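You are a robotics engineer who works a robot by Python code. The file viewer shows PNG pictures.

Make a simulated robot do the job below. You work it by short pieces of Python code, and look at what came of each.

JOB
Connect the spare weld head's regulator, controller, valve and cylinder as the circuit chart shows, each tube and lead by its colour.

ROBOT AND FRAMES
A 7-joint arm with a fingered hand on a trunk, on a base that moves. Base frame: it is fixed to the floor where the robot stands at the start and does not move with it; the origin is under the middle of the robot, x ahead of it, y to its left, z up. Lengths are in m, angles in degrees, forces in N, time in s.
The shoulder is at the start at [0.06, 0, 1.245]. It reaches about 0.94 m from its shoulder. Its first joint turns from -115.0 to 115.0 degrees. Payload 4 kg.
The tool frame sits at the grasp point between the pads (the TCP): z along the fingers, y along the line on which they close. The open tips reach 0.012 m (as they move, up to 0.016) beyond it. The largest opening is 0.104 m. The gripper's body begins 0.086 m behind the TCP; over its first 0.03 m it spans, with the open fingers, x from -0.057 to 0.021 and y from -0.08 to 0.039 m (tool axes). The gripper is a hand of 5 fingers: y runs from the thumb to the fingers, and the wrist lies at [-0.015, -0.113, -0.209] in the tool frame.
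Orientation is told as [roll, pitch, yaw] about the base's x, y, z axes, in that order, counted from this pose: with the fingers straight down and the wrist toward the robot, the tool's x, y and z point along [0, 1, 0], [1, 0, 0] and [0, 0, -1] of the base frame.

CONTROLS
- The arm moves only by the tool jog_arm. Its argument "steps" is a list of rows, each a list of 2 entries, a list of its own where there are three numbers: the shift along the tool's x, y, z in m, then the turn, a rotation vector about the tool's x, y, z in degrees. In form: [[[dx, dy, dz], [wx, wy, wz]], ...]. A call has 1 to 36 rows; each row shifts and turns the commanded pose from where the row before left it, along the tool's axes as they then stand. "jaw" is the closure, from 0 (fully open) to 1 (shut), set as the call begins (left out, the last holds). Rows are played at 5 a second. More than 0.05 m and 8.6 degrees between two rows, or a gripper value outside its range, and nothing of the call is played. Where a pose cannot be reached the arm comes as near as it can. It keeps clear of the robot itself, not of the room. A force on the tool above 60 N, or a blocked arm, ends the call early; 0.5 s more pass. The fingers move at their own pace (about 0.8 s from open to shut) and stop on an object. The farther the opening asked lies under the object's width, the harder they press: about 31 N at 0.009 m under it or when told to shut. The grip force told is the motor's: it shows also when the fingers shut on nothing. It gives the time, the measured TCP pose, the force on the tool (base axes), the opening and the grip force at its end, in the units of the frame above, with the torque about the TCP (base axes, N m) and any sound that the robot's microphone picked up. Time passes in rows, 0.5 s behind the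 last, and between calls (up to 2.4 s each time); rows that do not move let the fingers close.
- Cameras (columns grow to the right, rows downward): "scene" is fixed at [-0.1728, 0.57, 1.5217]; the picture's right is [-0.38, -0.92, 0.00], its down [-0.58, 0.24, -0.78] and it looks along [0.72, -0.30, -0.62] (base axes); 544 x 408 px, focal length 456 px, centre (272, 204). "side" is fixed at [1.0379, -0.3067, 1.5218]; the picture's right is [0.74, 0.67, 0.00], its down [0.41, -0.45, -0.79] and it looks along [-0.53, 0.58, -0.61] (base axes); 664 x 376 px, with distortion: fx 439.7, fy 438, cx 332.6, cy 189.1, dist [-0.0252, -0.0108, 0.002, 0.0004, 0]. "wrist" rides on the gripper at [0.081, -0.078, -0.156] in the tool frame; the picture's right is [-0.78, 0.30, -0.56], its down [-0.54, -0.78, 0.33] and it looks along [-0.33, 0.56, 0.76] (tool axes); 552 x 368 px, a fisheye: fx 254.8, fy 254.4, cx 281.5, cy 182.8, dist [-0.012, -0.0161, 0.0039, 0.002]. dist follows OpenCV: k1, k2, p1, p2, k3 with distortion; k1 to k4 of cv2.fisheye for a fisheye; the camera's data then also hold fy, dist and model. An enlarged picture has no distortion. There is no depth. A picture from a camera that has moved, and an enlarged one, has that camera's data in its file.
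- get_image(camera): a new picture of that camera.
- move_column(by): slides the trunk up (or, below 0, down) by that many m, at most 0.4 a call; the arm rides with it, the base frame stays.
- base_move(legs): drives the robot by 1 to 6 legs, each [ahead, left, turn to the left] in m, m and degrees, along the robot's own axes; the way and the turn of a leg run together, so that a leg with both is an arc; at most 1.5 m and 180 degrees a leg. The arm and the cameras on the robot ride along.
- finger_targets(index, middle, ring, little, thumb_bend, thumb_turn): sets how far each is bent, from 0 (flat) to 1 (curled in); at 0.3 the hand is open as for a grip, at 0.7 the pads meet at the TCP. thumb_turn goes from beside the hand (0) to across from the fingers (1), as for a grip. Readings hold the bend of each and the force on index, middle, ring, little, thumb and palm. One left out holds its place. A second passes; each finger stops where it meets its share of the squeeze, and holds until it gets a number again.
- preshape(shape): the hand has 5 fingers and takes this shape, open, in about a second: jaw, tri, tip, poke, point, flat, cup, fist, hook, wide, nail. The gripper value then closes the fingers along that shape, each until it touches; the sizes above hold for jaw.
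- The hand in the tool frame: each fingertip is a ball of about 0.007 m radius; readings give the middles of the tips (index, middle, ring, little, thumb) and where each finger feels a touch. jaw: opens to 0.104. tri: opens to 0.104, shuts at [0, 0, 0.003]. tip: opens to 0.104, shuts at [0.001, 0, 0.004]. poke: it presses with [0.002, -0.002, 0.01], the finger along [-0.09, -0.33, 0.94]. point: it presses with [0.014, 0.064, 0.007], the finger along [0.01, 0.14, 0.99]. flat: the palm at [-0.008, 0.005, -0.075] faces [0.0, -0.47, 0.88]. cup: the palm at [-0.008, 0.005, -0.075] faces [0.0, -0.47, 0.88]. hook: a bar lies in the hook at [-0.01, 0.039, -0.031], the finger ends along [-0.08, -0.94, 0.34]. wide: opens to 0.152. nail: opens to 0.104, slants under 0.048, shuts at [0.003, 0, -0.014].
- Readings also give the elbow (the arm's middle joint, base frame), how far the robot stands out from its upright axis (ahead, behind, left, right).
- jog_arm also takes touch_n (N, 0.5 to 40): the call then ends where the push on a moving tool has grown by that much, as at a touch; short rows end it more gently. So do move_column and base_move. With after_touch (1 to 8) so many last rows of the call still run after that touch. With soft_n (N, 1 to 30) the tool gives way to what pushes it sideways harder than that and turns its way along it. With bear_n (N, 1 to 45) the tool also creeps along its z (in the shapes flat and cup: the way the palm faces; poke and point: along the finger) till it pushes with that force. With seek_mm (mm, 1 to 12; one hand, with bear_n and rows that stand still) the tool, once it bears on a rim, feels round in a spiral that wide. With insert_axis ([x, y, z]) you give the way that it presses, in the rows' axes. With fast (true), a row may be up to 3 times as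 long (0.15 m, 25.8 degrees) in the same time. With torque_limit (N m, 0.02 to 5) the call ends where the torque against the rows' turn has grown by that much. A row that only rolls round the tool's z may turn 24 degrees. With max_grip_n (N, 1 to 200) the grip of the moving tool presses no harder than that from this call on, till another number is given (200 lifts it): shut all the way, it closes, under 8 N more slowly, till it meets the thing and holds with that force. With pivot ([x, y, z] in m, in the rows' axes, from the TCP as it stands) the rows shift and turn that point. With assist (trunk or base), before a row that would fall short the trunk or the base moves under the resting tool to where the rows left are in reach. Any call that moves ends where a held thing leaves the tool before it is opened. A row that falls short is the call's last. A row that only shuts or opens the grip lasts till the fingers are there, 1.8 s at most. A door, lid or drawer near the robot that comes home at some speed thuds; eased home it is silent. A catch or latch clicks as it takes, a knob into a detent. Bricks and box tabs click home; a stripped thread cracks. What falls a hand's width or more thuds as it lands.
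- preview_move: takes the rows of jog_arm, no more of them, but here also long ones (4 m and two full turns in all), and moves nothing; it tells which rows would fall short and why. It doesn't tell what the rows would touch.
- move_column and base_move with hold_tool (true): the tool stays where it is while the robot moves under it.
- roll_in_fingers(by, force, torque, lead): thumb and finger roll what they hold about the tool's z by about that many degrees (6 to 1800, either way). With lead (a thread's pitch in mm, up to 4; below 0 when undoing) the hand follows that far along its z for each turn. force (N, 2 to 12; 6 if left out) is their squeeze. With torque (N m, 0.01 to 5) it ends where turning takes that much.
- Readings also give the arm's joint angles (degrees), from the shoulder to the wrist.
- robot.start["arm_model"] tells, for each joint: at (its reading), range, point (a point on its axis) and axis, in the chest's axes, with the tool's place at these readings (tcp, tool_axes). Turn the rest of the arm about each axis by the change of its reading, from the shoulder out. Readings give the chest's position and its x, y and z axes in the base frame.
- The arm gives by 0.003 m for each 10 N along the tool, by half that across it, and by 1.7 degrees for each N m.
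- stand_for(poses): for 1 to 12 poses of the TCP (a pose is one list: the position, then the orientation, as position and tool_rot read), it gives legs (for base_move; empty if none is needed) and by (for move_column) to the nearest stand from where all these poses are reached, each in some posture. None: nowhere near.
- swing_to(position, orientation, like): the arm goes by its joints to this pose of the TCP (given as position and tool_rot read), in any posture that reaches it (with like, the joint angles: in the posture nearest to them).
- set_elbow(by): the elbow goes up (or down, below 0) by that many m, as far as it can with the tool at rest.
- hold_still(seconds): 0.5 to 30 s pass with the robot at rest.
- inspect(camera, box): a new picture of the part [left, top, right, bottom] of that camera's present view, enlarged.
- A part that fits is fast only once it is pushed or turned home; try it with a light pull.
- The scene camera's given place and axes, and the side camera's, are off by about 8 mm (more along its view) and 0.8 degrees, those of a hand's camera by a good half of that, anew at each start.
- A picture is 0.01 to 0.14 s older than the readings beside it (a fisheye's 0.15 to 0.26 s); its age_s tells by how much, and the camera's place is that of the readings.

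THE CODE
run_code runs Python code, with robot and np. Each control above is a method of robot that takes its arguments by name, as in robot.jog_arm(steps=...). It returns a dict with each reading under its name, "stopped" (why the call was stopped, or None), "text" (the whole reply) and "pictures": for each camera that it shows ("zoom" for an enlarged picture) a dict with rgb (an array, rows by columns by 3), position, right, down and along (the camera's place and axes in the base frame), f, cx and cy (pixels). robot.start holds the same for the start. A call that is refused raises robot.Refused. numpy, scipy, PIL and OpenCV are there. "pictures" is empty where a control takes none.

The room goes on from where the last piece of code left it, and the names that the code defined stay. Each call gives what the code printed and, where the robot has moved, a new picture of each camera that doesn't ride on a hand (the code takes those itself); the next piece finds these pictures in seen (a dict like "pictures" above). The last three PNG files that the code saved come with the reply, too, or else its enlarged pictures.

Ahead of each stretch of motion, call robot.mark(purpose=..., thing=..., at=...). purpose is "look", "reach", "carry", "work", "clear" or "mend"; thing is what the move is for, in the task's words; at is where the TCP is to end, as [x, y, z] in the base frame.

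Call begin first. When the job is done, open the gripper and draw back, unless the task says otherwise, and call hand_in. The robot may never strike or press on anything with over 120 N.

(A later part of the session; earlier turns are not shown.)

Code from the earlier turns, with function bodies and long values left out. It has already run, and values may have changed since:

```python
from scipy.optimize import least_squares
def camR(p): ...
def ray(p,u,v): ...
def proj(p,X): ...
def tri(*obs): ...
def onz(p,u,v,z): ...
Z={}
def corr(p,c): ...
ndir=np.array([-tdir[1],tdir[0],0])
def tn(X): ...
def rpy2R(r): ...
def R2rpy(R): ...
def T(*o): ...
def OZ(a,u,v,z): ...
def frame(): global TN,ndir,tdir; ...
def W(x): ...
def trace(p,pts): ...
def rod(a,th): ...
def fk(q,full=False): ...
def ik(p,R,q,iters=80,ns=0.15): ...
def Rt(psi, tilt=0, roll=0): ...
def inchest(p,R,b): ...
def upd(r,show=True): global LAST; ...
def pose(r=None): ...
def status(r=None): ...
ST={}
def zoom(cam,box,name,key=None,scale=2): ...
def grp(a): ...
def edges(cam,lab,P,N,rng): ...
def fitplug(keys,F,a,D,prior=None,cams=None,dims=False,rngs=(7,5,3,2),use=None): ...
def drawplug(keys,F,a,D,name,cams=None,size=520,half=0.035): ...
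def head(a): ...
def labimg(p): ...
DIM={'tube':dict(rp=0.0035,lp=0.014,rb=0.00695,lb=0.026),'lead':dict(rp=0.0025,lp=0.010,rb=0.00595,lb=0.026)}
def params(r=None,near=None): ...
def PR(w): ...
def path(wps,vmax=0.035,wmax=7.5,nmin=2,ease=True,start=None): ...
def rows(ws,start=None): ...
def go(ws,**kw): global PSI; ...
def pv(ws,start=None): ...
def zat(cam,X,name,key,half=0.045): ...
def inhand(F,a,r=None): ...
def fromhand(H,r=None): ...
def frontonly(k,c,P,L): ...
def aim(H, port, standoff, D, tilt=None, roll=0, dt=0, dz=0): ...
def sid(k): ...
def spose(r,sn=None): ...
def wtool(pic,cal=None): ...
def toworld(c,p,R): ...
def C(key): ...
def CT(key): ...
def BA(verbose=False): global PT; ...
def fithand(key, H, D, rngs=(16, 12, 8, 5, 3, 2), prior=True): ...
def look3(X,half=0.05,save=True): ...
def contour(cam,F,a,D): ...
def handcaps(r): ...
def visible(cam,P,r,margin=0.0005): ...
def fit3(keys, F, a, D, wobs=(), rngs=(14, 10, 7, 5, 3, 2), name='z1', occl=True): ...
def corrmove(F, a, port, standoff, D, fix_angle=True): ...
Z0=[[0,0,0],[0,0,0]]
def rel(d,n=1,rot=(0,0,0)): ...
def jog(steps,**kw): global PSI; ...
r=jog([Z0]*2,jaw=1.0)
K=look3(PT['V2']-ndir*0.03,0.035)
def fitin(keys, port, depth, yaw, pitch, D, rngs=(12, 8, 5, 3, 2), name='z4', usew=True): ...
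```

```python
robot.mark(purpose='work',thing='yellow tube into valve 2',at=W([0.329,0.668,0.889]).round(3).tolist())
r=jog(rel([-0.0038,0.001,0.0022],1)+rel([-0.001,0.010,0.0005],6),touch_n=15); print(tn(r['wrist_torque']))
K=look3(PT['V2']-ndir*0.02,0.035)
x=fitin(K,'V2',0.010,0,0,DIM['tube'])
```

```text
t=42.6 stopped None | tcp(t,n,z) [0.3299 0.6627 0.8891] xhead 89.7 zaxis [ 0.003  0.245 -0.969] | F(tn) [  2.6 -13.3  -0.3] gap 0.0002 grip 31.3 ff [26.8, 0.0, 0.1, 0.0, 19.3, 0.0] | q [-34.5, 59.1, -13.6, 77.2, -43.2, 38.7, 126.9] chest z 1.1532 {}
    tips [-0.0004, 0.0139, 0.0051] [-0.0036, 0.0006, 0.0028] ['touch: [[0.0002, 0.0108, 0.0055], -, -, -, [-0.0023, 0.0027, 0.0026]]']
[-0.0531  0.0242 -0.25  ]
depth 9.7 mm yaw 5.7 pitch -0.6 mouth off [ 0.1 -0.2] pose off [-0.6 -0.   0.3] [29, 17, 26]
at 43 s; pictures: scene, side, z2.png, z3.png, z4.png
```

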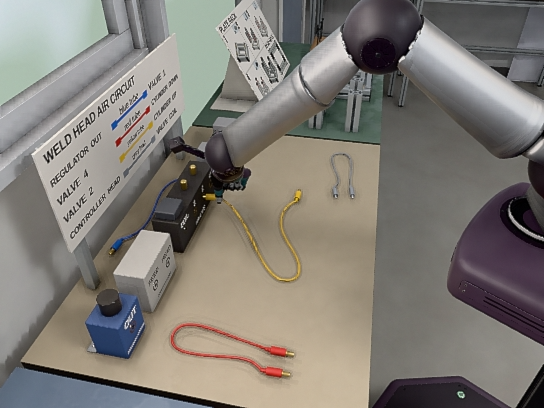

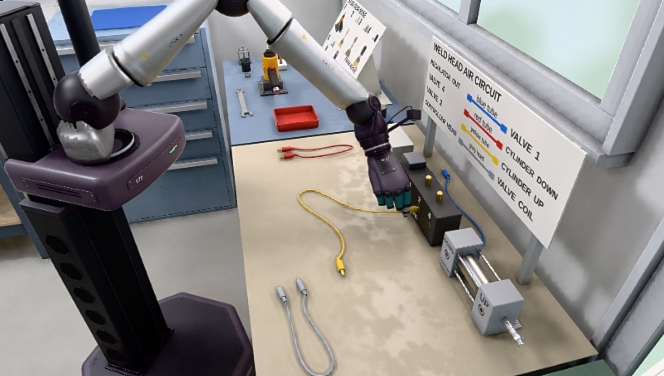

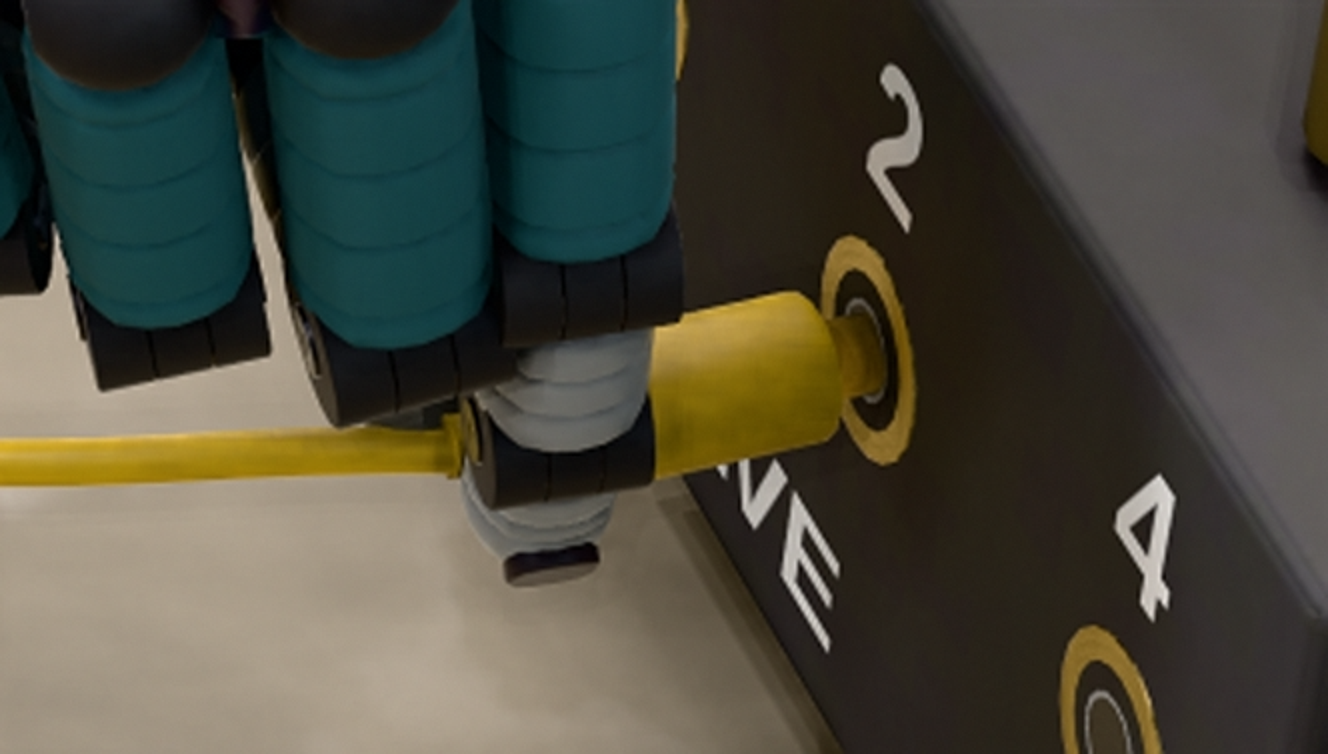

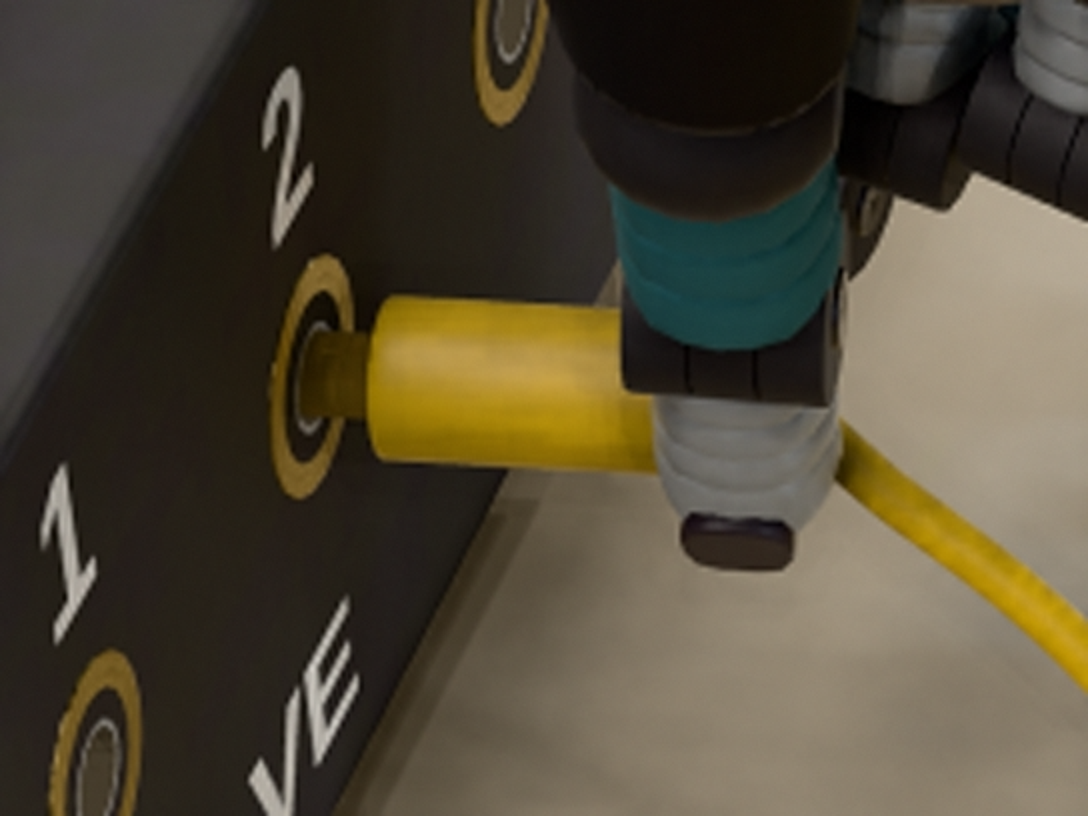

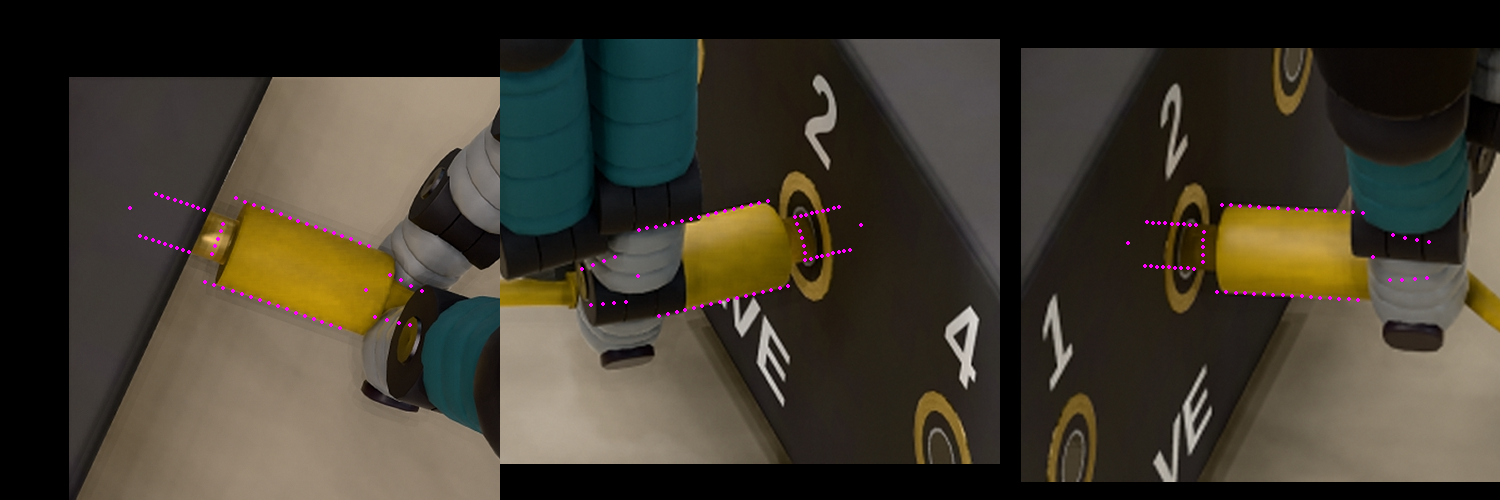

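```python
r=jog(rel([-0.006,0.001,0],5)+[Z0]); print(tn(r['wrist_torque']))
K=look3(PT['V2']-ndir*0.02,0.035)
```

```text
t=44.0 stopped None | tcp(t,n,z) [0.3253 0.6639 0.8888] xhead 89.7 zaxis [ 0.005  0.244 -0.97 ] | F(tn) [  2.6 -11.3  -2.4] gap 0.0002 grip 30.7 ff [29.2, 0.0, 0.0, 0.0, 18.4, 0.0] | q [-35.0, 59.3, -13.5, 76.8, -42.9, 39.2, 127.2] chest z 1.1532 {}
    tips [-0.0004, 0.0163, 0.006] [-0.0039, 0.0026, 0.0026] ['touch: [[0.0014, 0.0139, 0.004], -, -, -, [-0.0033, 0.0074, 0.0013]]']
[-0.0608 -0.0175 -0.27  ]
at 44 s; pictures: scene, side, z1.png, z2.png, z3.png
```

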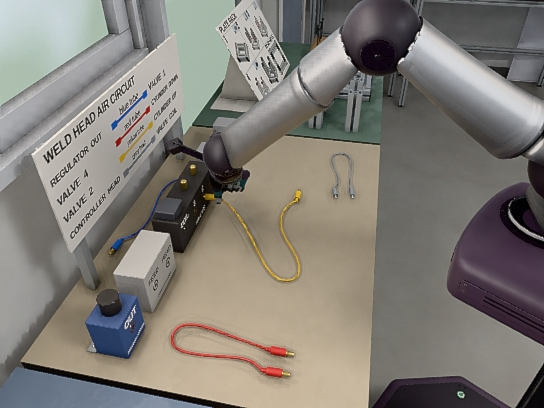

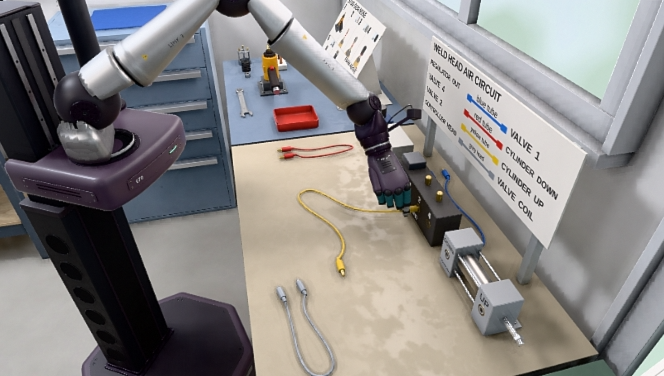

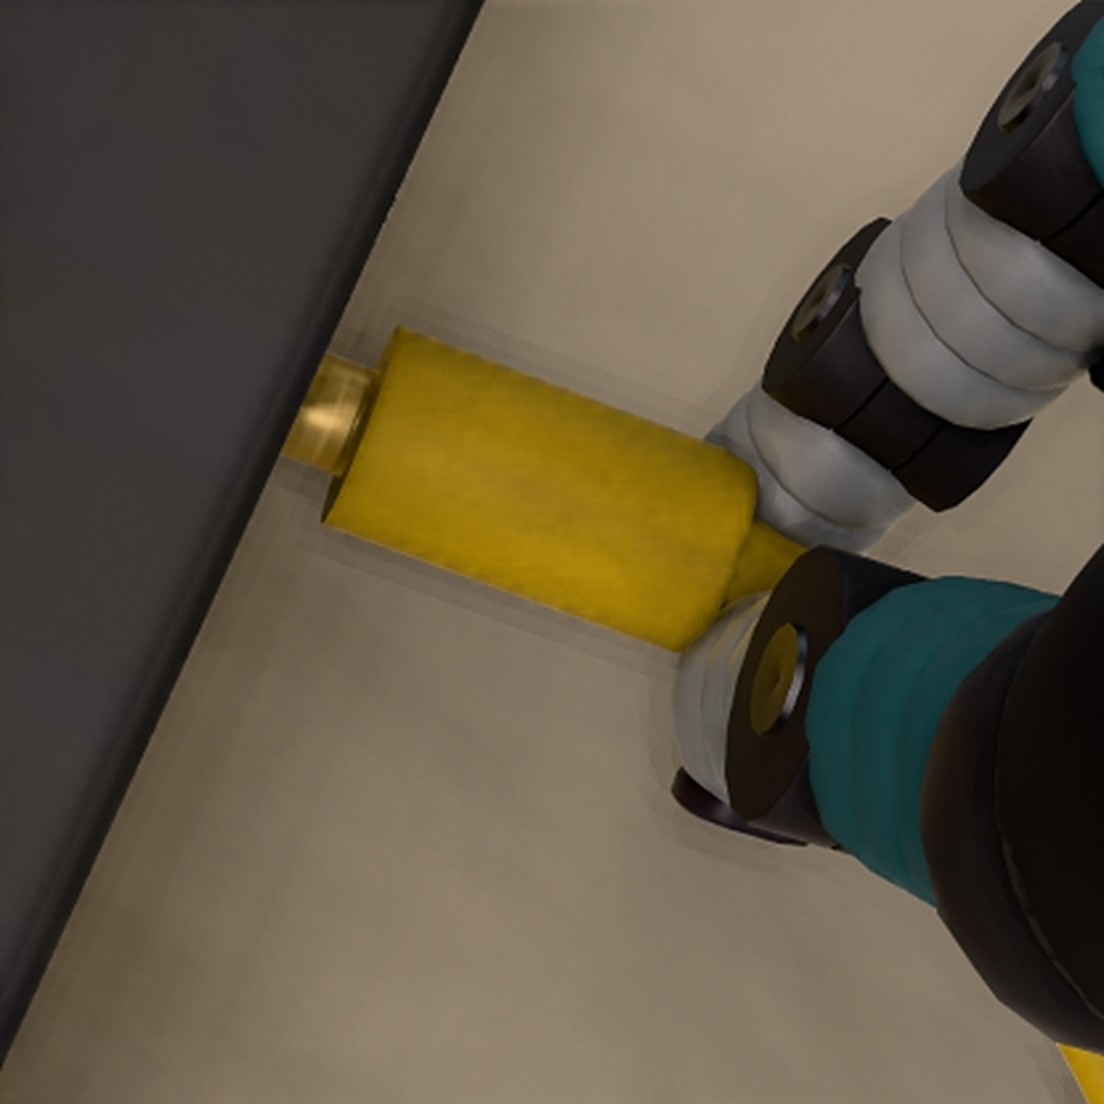

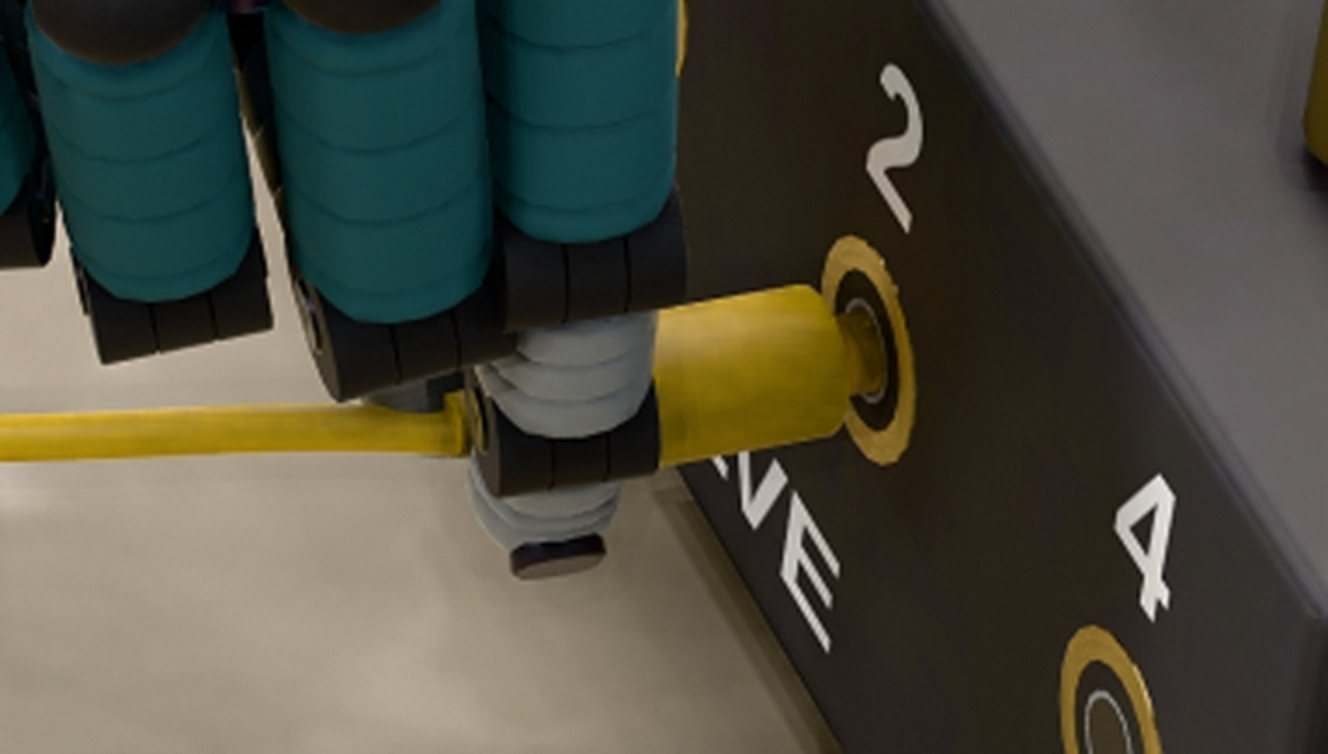

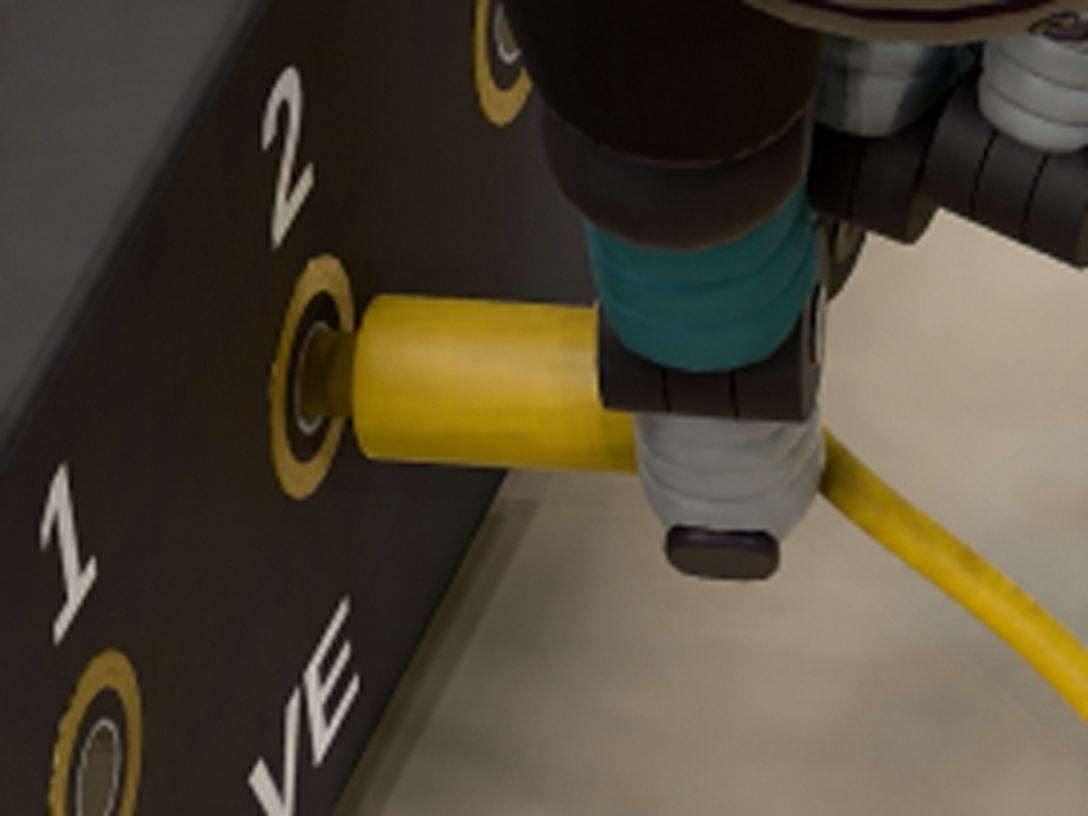

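```python
robot.mark(purpose='mend',thing='yellow plug in valve 2: straighten it',at=W([0.332,0.660,0.888]).round(3).tolist())
r=jog(rel([0.0072,-0.0075,-0.0008],2),jaw=0.94); print(tn(r['wrist_torque']),r['bend'])
K=look3(PT['V2']-ndir*0.025,0.035)
x=fitin(K,'V2',0.0085,2,0,DIM['tube'])
```

```text
t=44.9 stopped None | tcp(t,n,z) [0.3296 0.6622 0.8871] xhead 90.1 zaxis [-0.002  0.259 -0.966] | F(tn) [ 1.7 -0.5 -0.9] gap 0.0073 grip 0.1 ff [1.8, 0.0, 0.0, 0.0, 0.0, 0.0] | q [-34.9, 58.6, -14.3, 78.5, -43.5, 36.9, 127.8] chest z 1.1544 {}
    tips [0.0012, 0.0106, 0.0047] [0.0, -0.0138, 0.0024] ['touch: [[0.0034, 0.0075, 0.0039], -, -, -, -]']
[-0.0057  0.0082 -0.03  ] [0.65, 0.94, 0.97, 0.98, 0.66, 1.0]
depth 9.1 mm yaw -1.9 pitch -2.3 mouth off [-0.  -0.1] pose off [-2.  -0.9  0.5] [36, 17, 26]
at 45 s; pictures: scene, side, z2.png, z3.png, z4.png
```

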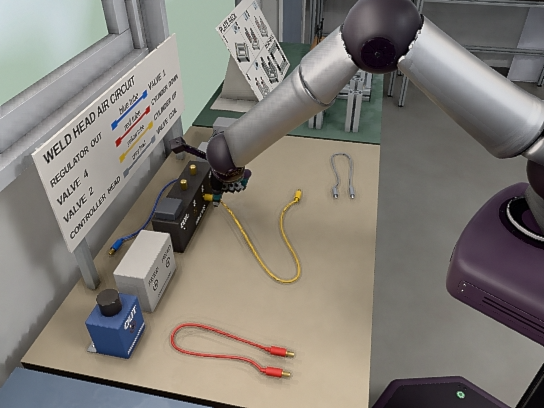

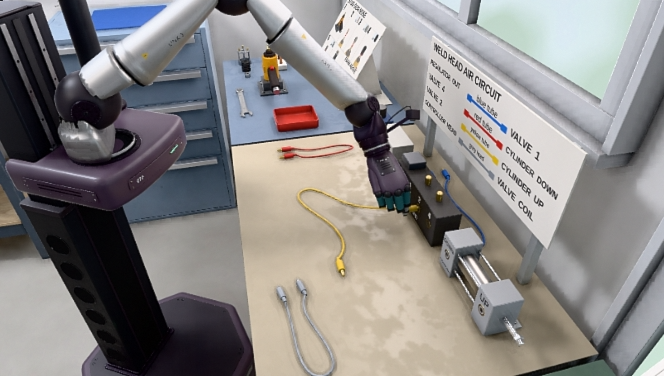

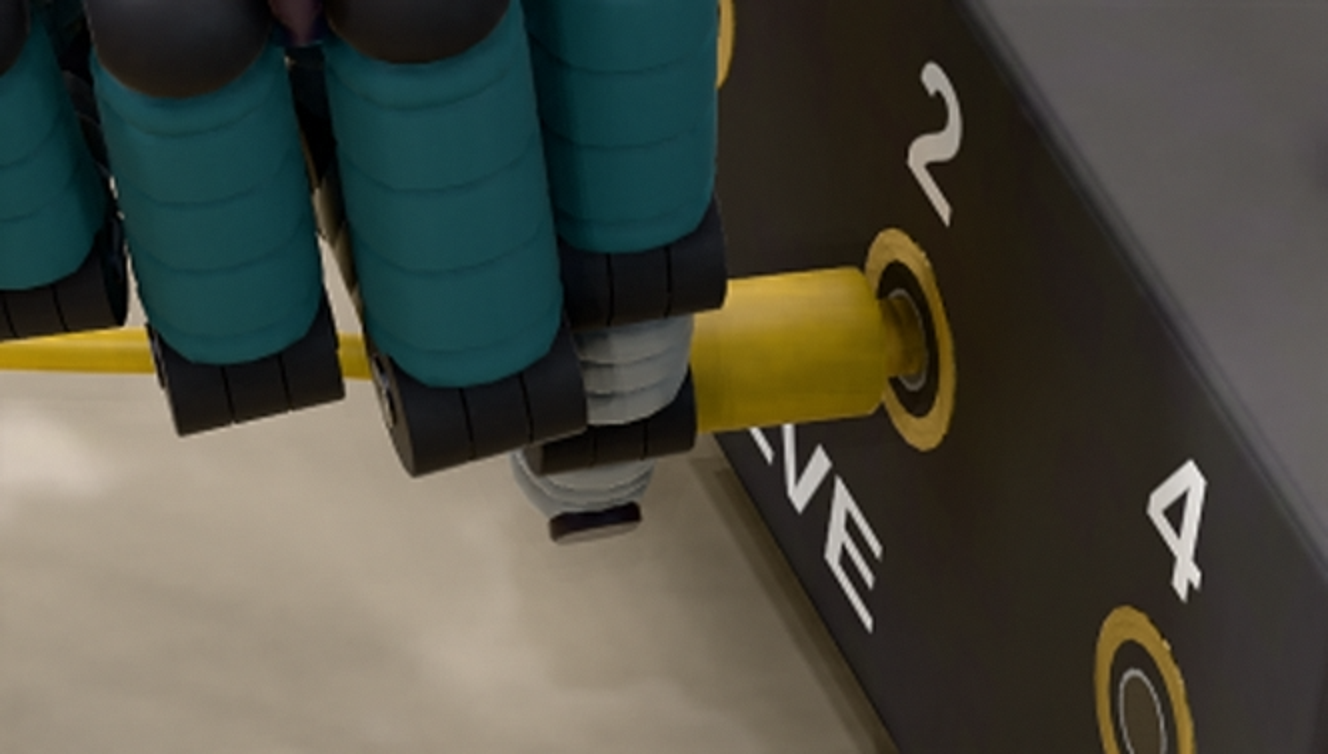

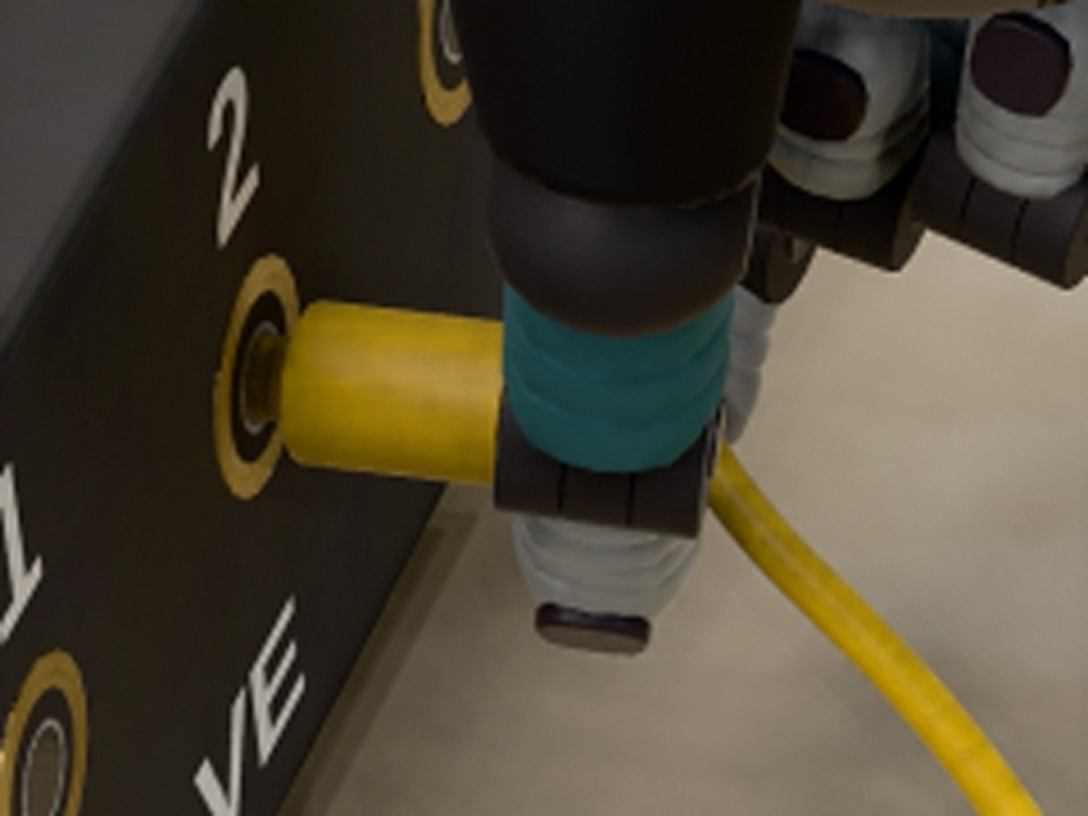

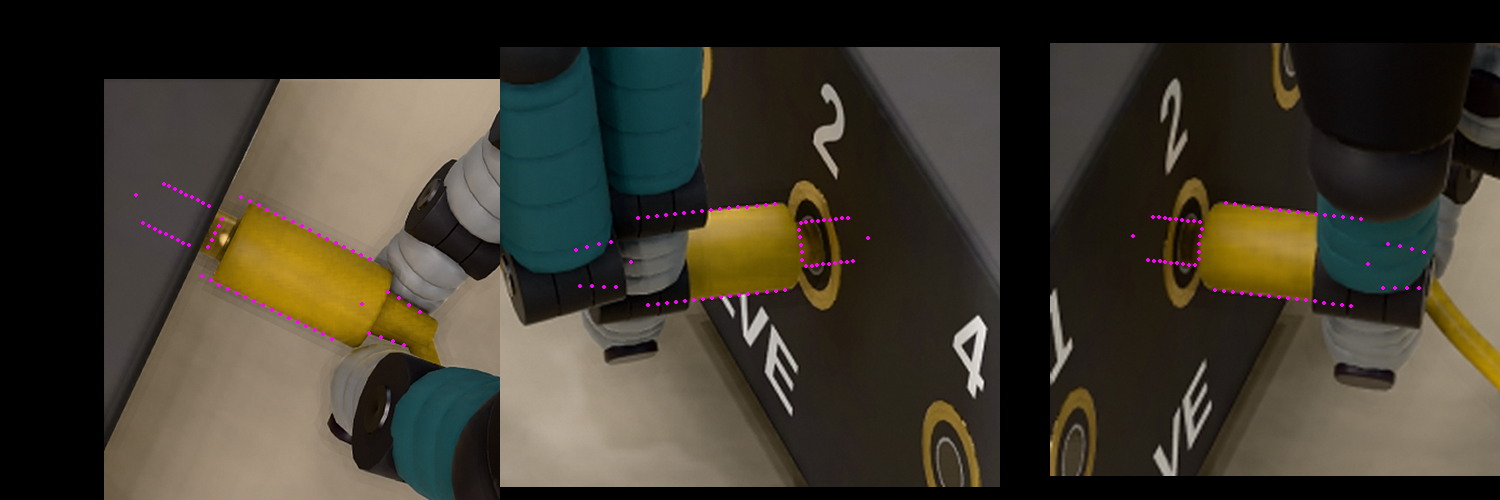

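```python
robot.mark(purpose='work',thing='yellow tube into valve 2',at=W([0.331,0.668,0.888]).round(3).tolist())
r=jog(rel([0.0007,0.0005,0.0015],1)+rel([-0.0007,0.011,0.001],7),touch_n=20); print(tn(r['wrist_torque']),r['bend'])
K=look3(PT['V2']-ndir*0.02,0.035)
x=fitin(K,'V2',0.011,0,0,DIM['tube'],rngs=(25,12,8,5,3,2))
```

```text
t=47.1 stopped None | tcp(t,n,z) [0.3311 0.6721 0.8911] xhead 89.9 zaxis [ 0.     0.257 -0.966] | F(tn) [ 2.6 -3.2 -2.1] gap 0.0078 grip 0.1 ff [5.2, 0.0, 0.1, 0.1, 2.1, 0.0] | q [-34.2, 59.5, -13.6, 75.8, -42.7, 38.5, 126.3] chest z 1.1544 {}
    tips [0.0004, 0.0119, 0.0048] [0.0003, -0.0132, 0.0039] ['touch: [[0.0002, 0.0076, 0.0042], -, -, -, [-0.001, -0.0056, 0.0027]]']
[-0.0273 -0.0309 -0.04  ] [0.64, 0.93, 0.95, 0.96, 0.67, 1.0]
depth 9.3 mm yaw -2.6 pitch -1.8 mouth off [-0.2 -0.1] pose off [-1.3 -0.3  0. ] [22, 1, 18]
at 47 s; pictures: scene, side, z2.png, z3.png, z4.png
```

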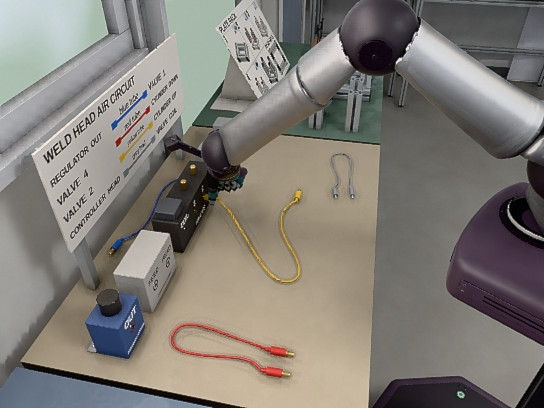

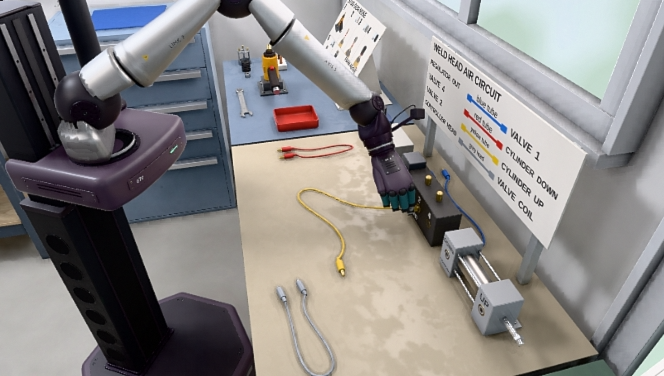

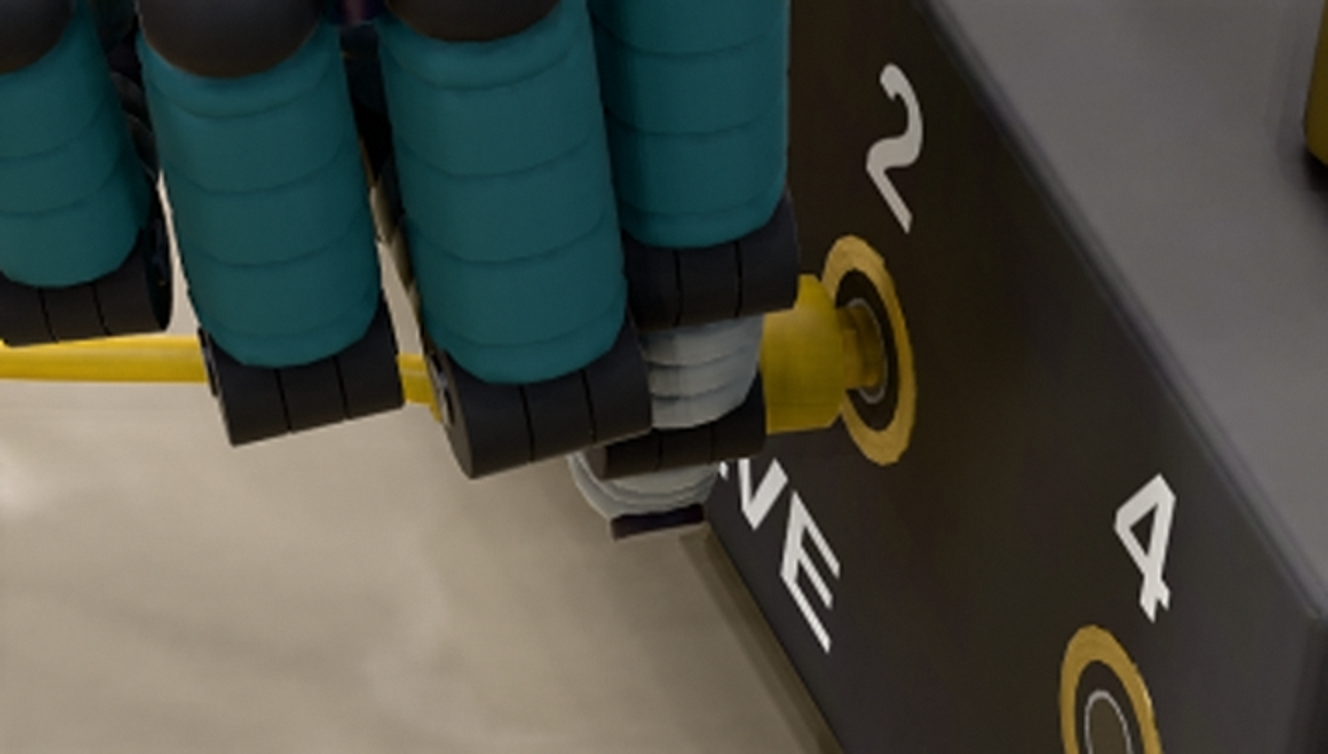

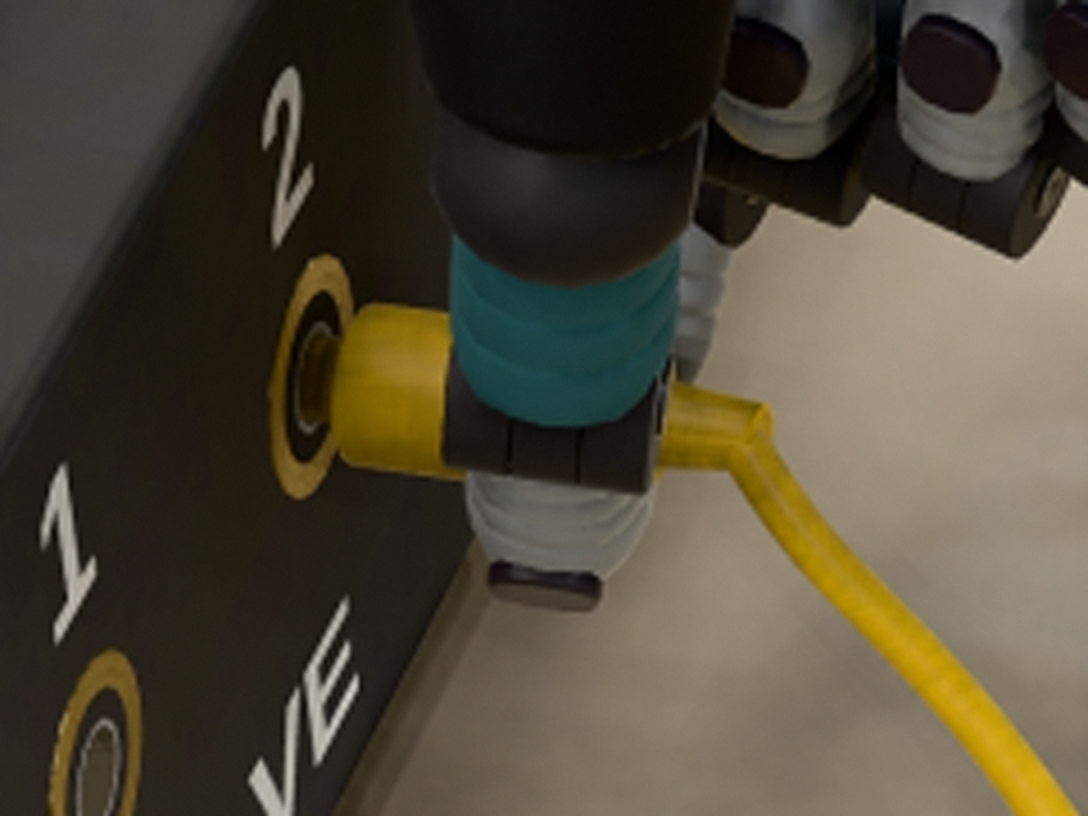

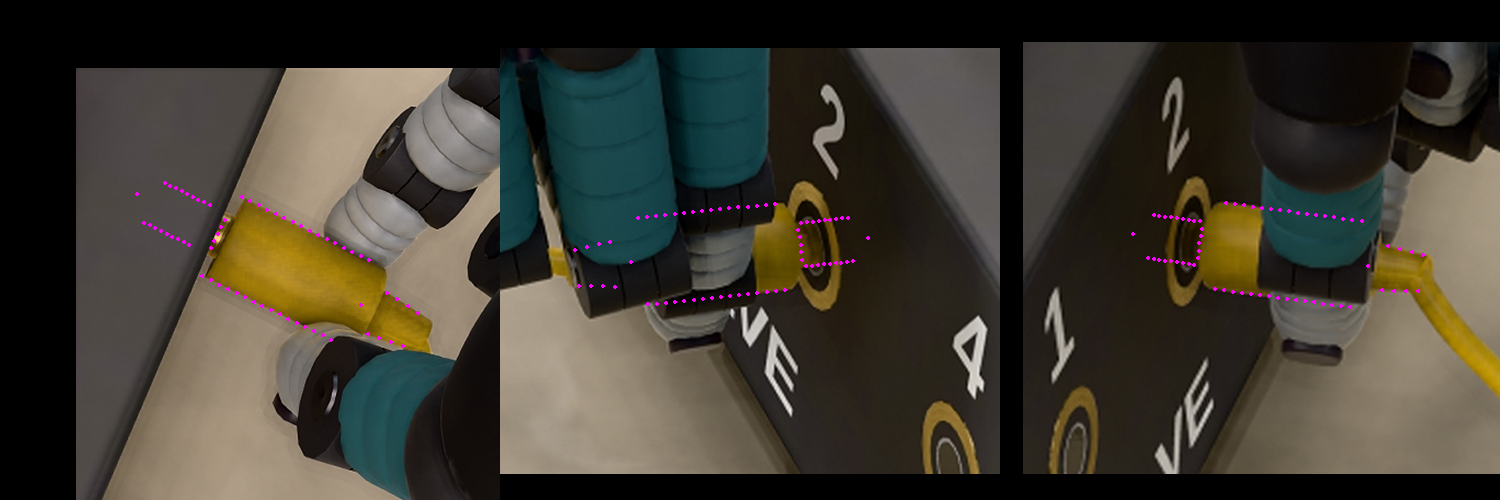

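```python
robot.mark(purpose='mend',thing='yellow plug in valve 2: fingertip behind its tail',at=W([0.314,0.648,0.889]).round(3).tolist())
w=params(); print(w)
d=np.array([0.314,0.648,0.889])-(w[:3]+[-0.0005,0.0016,0.0005])
r=jog([Z0]+rel(d*[0,0.45,0.3])+rel(d*[0.15,0.4,0.3])+rel(d*[0.5,0.15,0.4])+rel(d*[0.35,0,0]),jaw=0.78)
K=look3(PT['V2']-ndir*0.035,0.04)
x=fitin(K,'V2',0.009,0,0,DIM['tube'],name=None)
```

```text
[ 0.3311  0.6721  0.8911 89.9252 14.9     0.    ]
t=49.3 stopped None | tcp(t,n,z) [0.3124 0.649  0.889 ] xhead 90.0 zaxis [ 0.002  0.255 -0.967] | F(tn) [ 0.5 -0.6 -0.7] gap 0.0226 grip 0.1 ff [0.1, 0.0, 0.1, 0.0, 0.0, 0.0] | q [-38.0, 57.2, -15.7, 82.1, -43.5, 36.5, 130.4] chest z 1.1544 {}
    tips [0.0, 0.0197, 0.0037] [-0.0003, -0.0188, 0.003] []
depth 9.2 mm yaw -2.0 pitch -0.8 mouth off [-0.1 -0.2] pose off [ 0. -0.  0.] [0, 41, 33]
at 49 s; pictures: scene, side, z1.png, z2.png, z3.png
```

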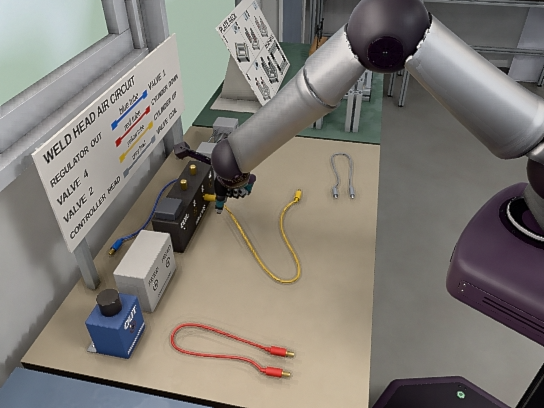

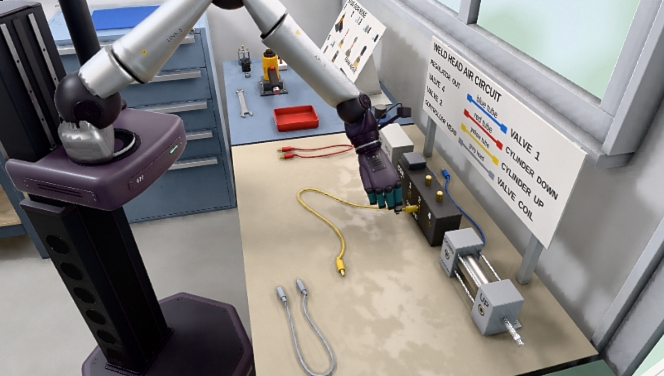

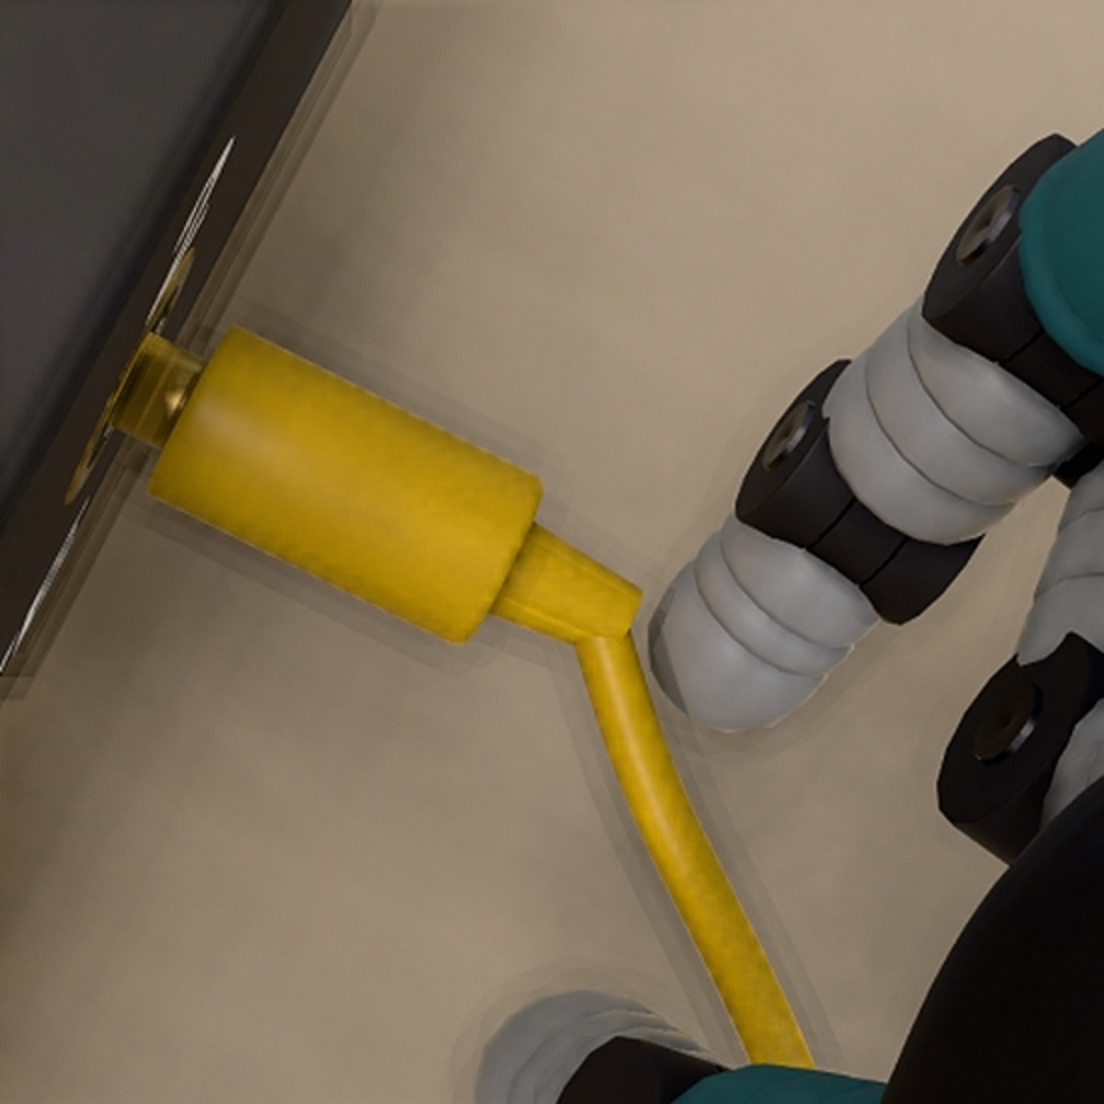

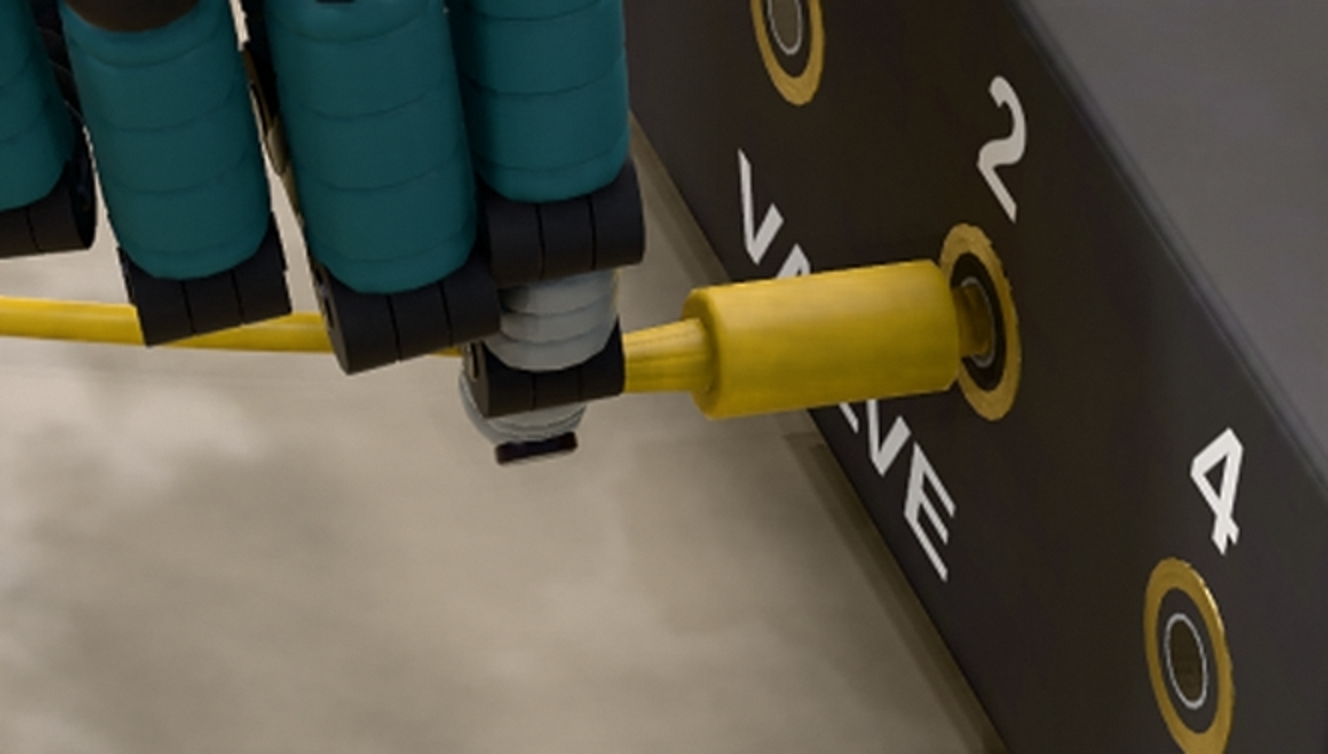

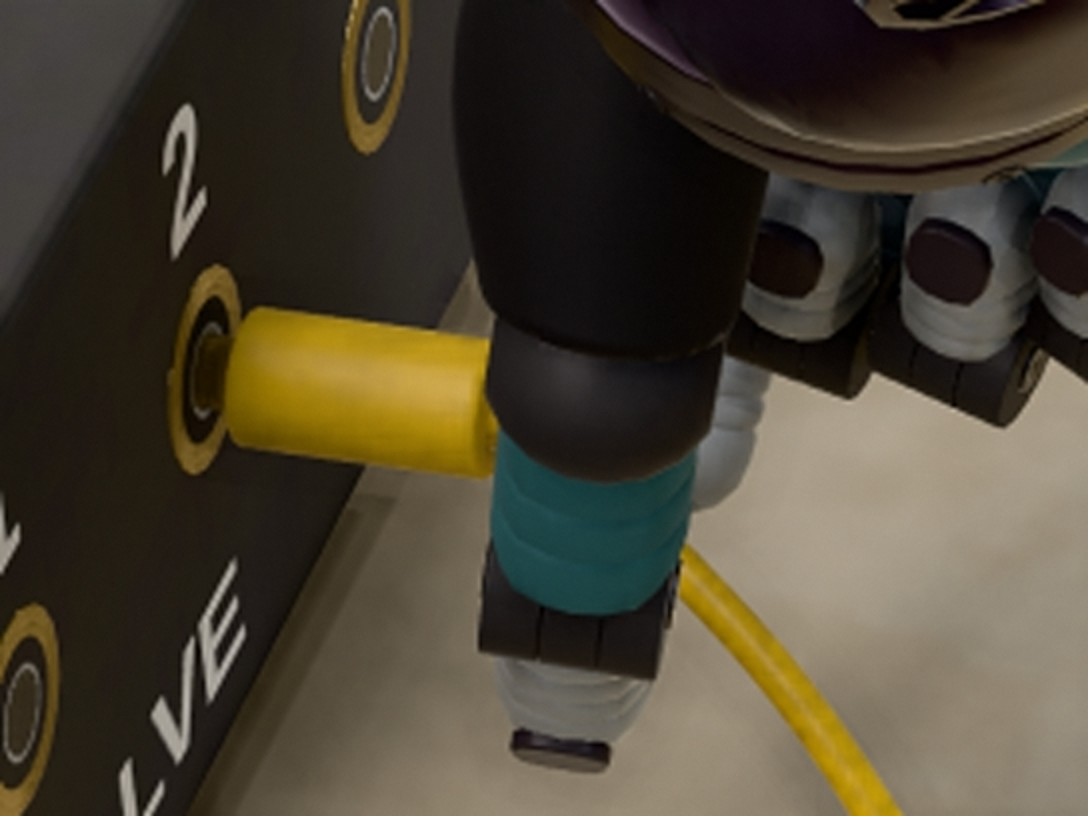

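```python
robot.mark(purpose='work',thing='yellow tube into valve 2',at=W([0.3124,0.660,0.889]).round(3).tolist())
r=jog(rel([-0.001,0.016,0.0008],10),touch_n=15); print(tn(r['wrist_torque']),r['bend'])
K=look3(PT['V2']-ndir*0.028,0.04)
x=fitin(K,'V2',0.011,0,0,DIM['tube'],name=None,rngs=(25,12,8,5,3,2))
```

```text
t=51.8 stopped None | tcp(t,n,z) [0.3116 0.6593 0.8883] xhead 89.6 zaxis [-0.     0.254 -0.967] | F(tn) [ -0.2 -14.1  -0.5] gap 0.0248 grip 0.1 ff [7.1, 0.1, 0.0, 0.0, 0.0, 0.0] | q [-37.0, 58.6, -14.6, 78.7, -42.3, 38.5, 128.5] chest z 1.1545 {'heard': 'snap'}
    tips [0.0, 0.0197, 0.0037] [0.0001, -0.0197, 0.0026] ['touch: [[0.0043, 0.019, 0.0054], -, -, -, -]', 'heard: snap']
[-0.0361 -0.0005 -0.22  ] [0.6, 0.93, 0.95, 0.96, 0.61, 1.0]
depth 11.4 mm yaw -1.5 pitch -0.6 mouth off [-0.1 -0.1] pose off [-0.4  0.   0.2] [28, 33, 19]
at 52 s; pictures: scene, side, z1.png, z2.png, z3.png
```

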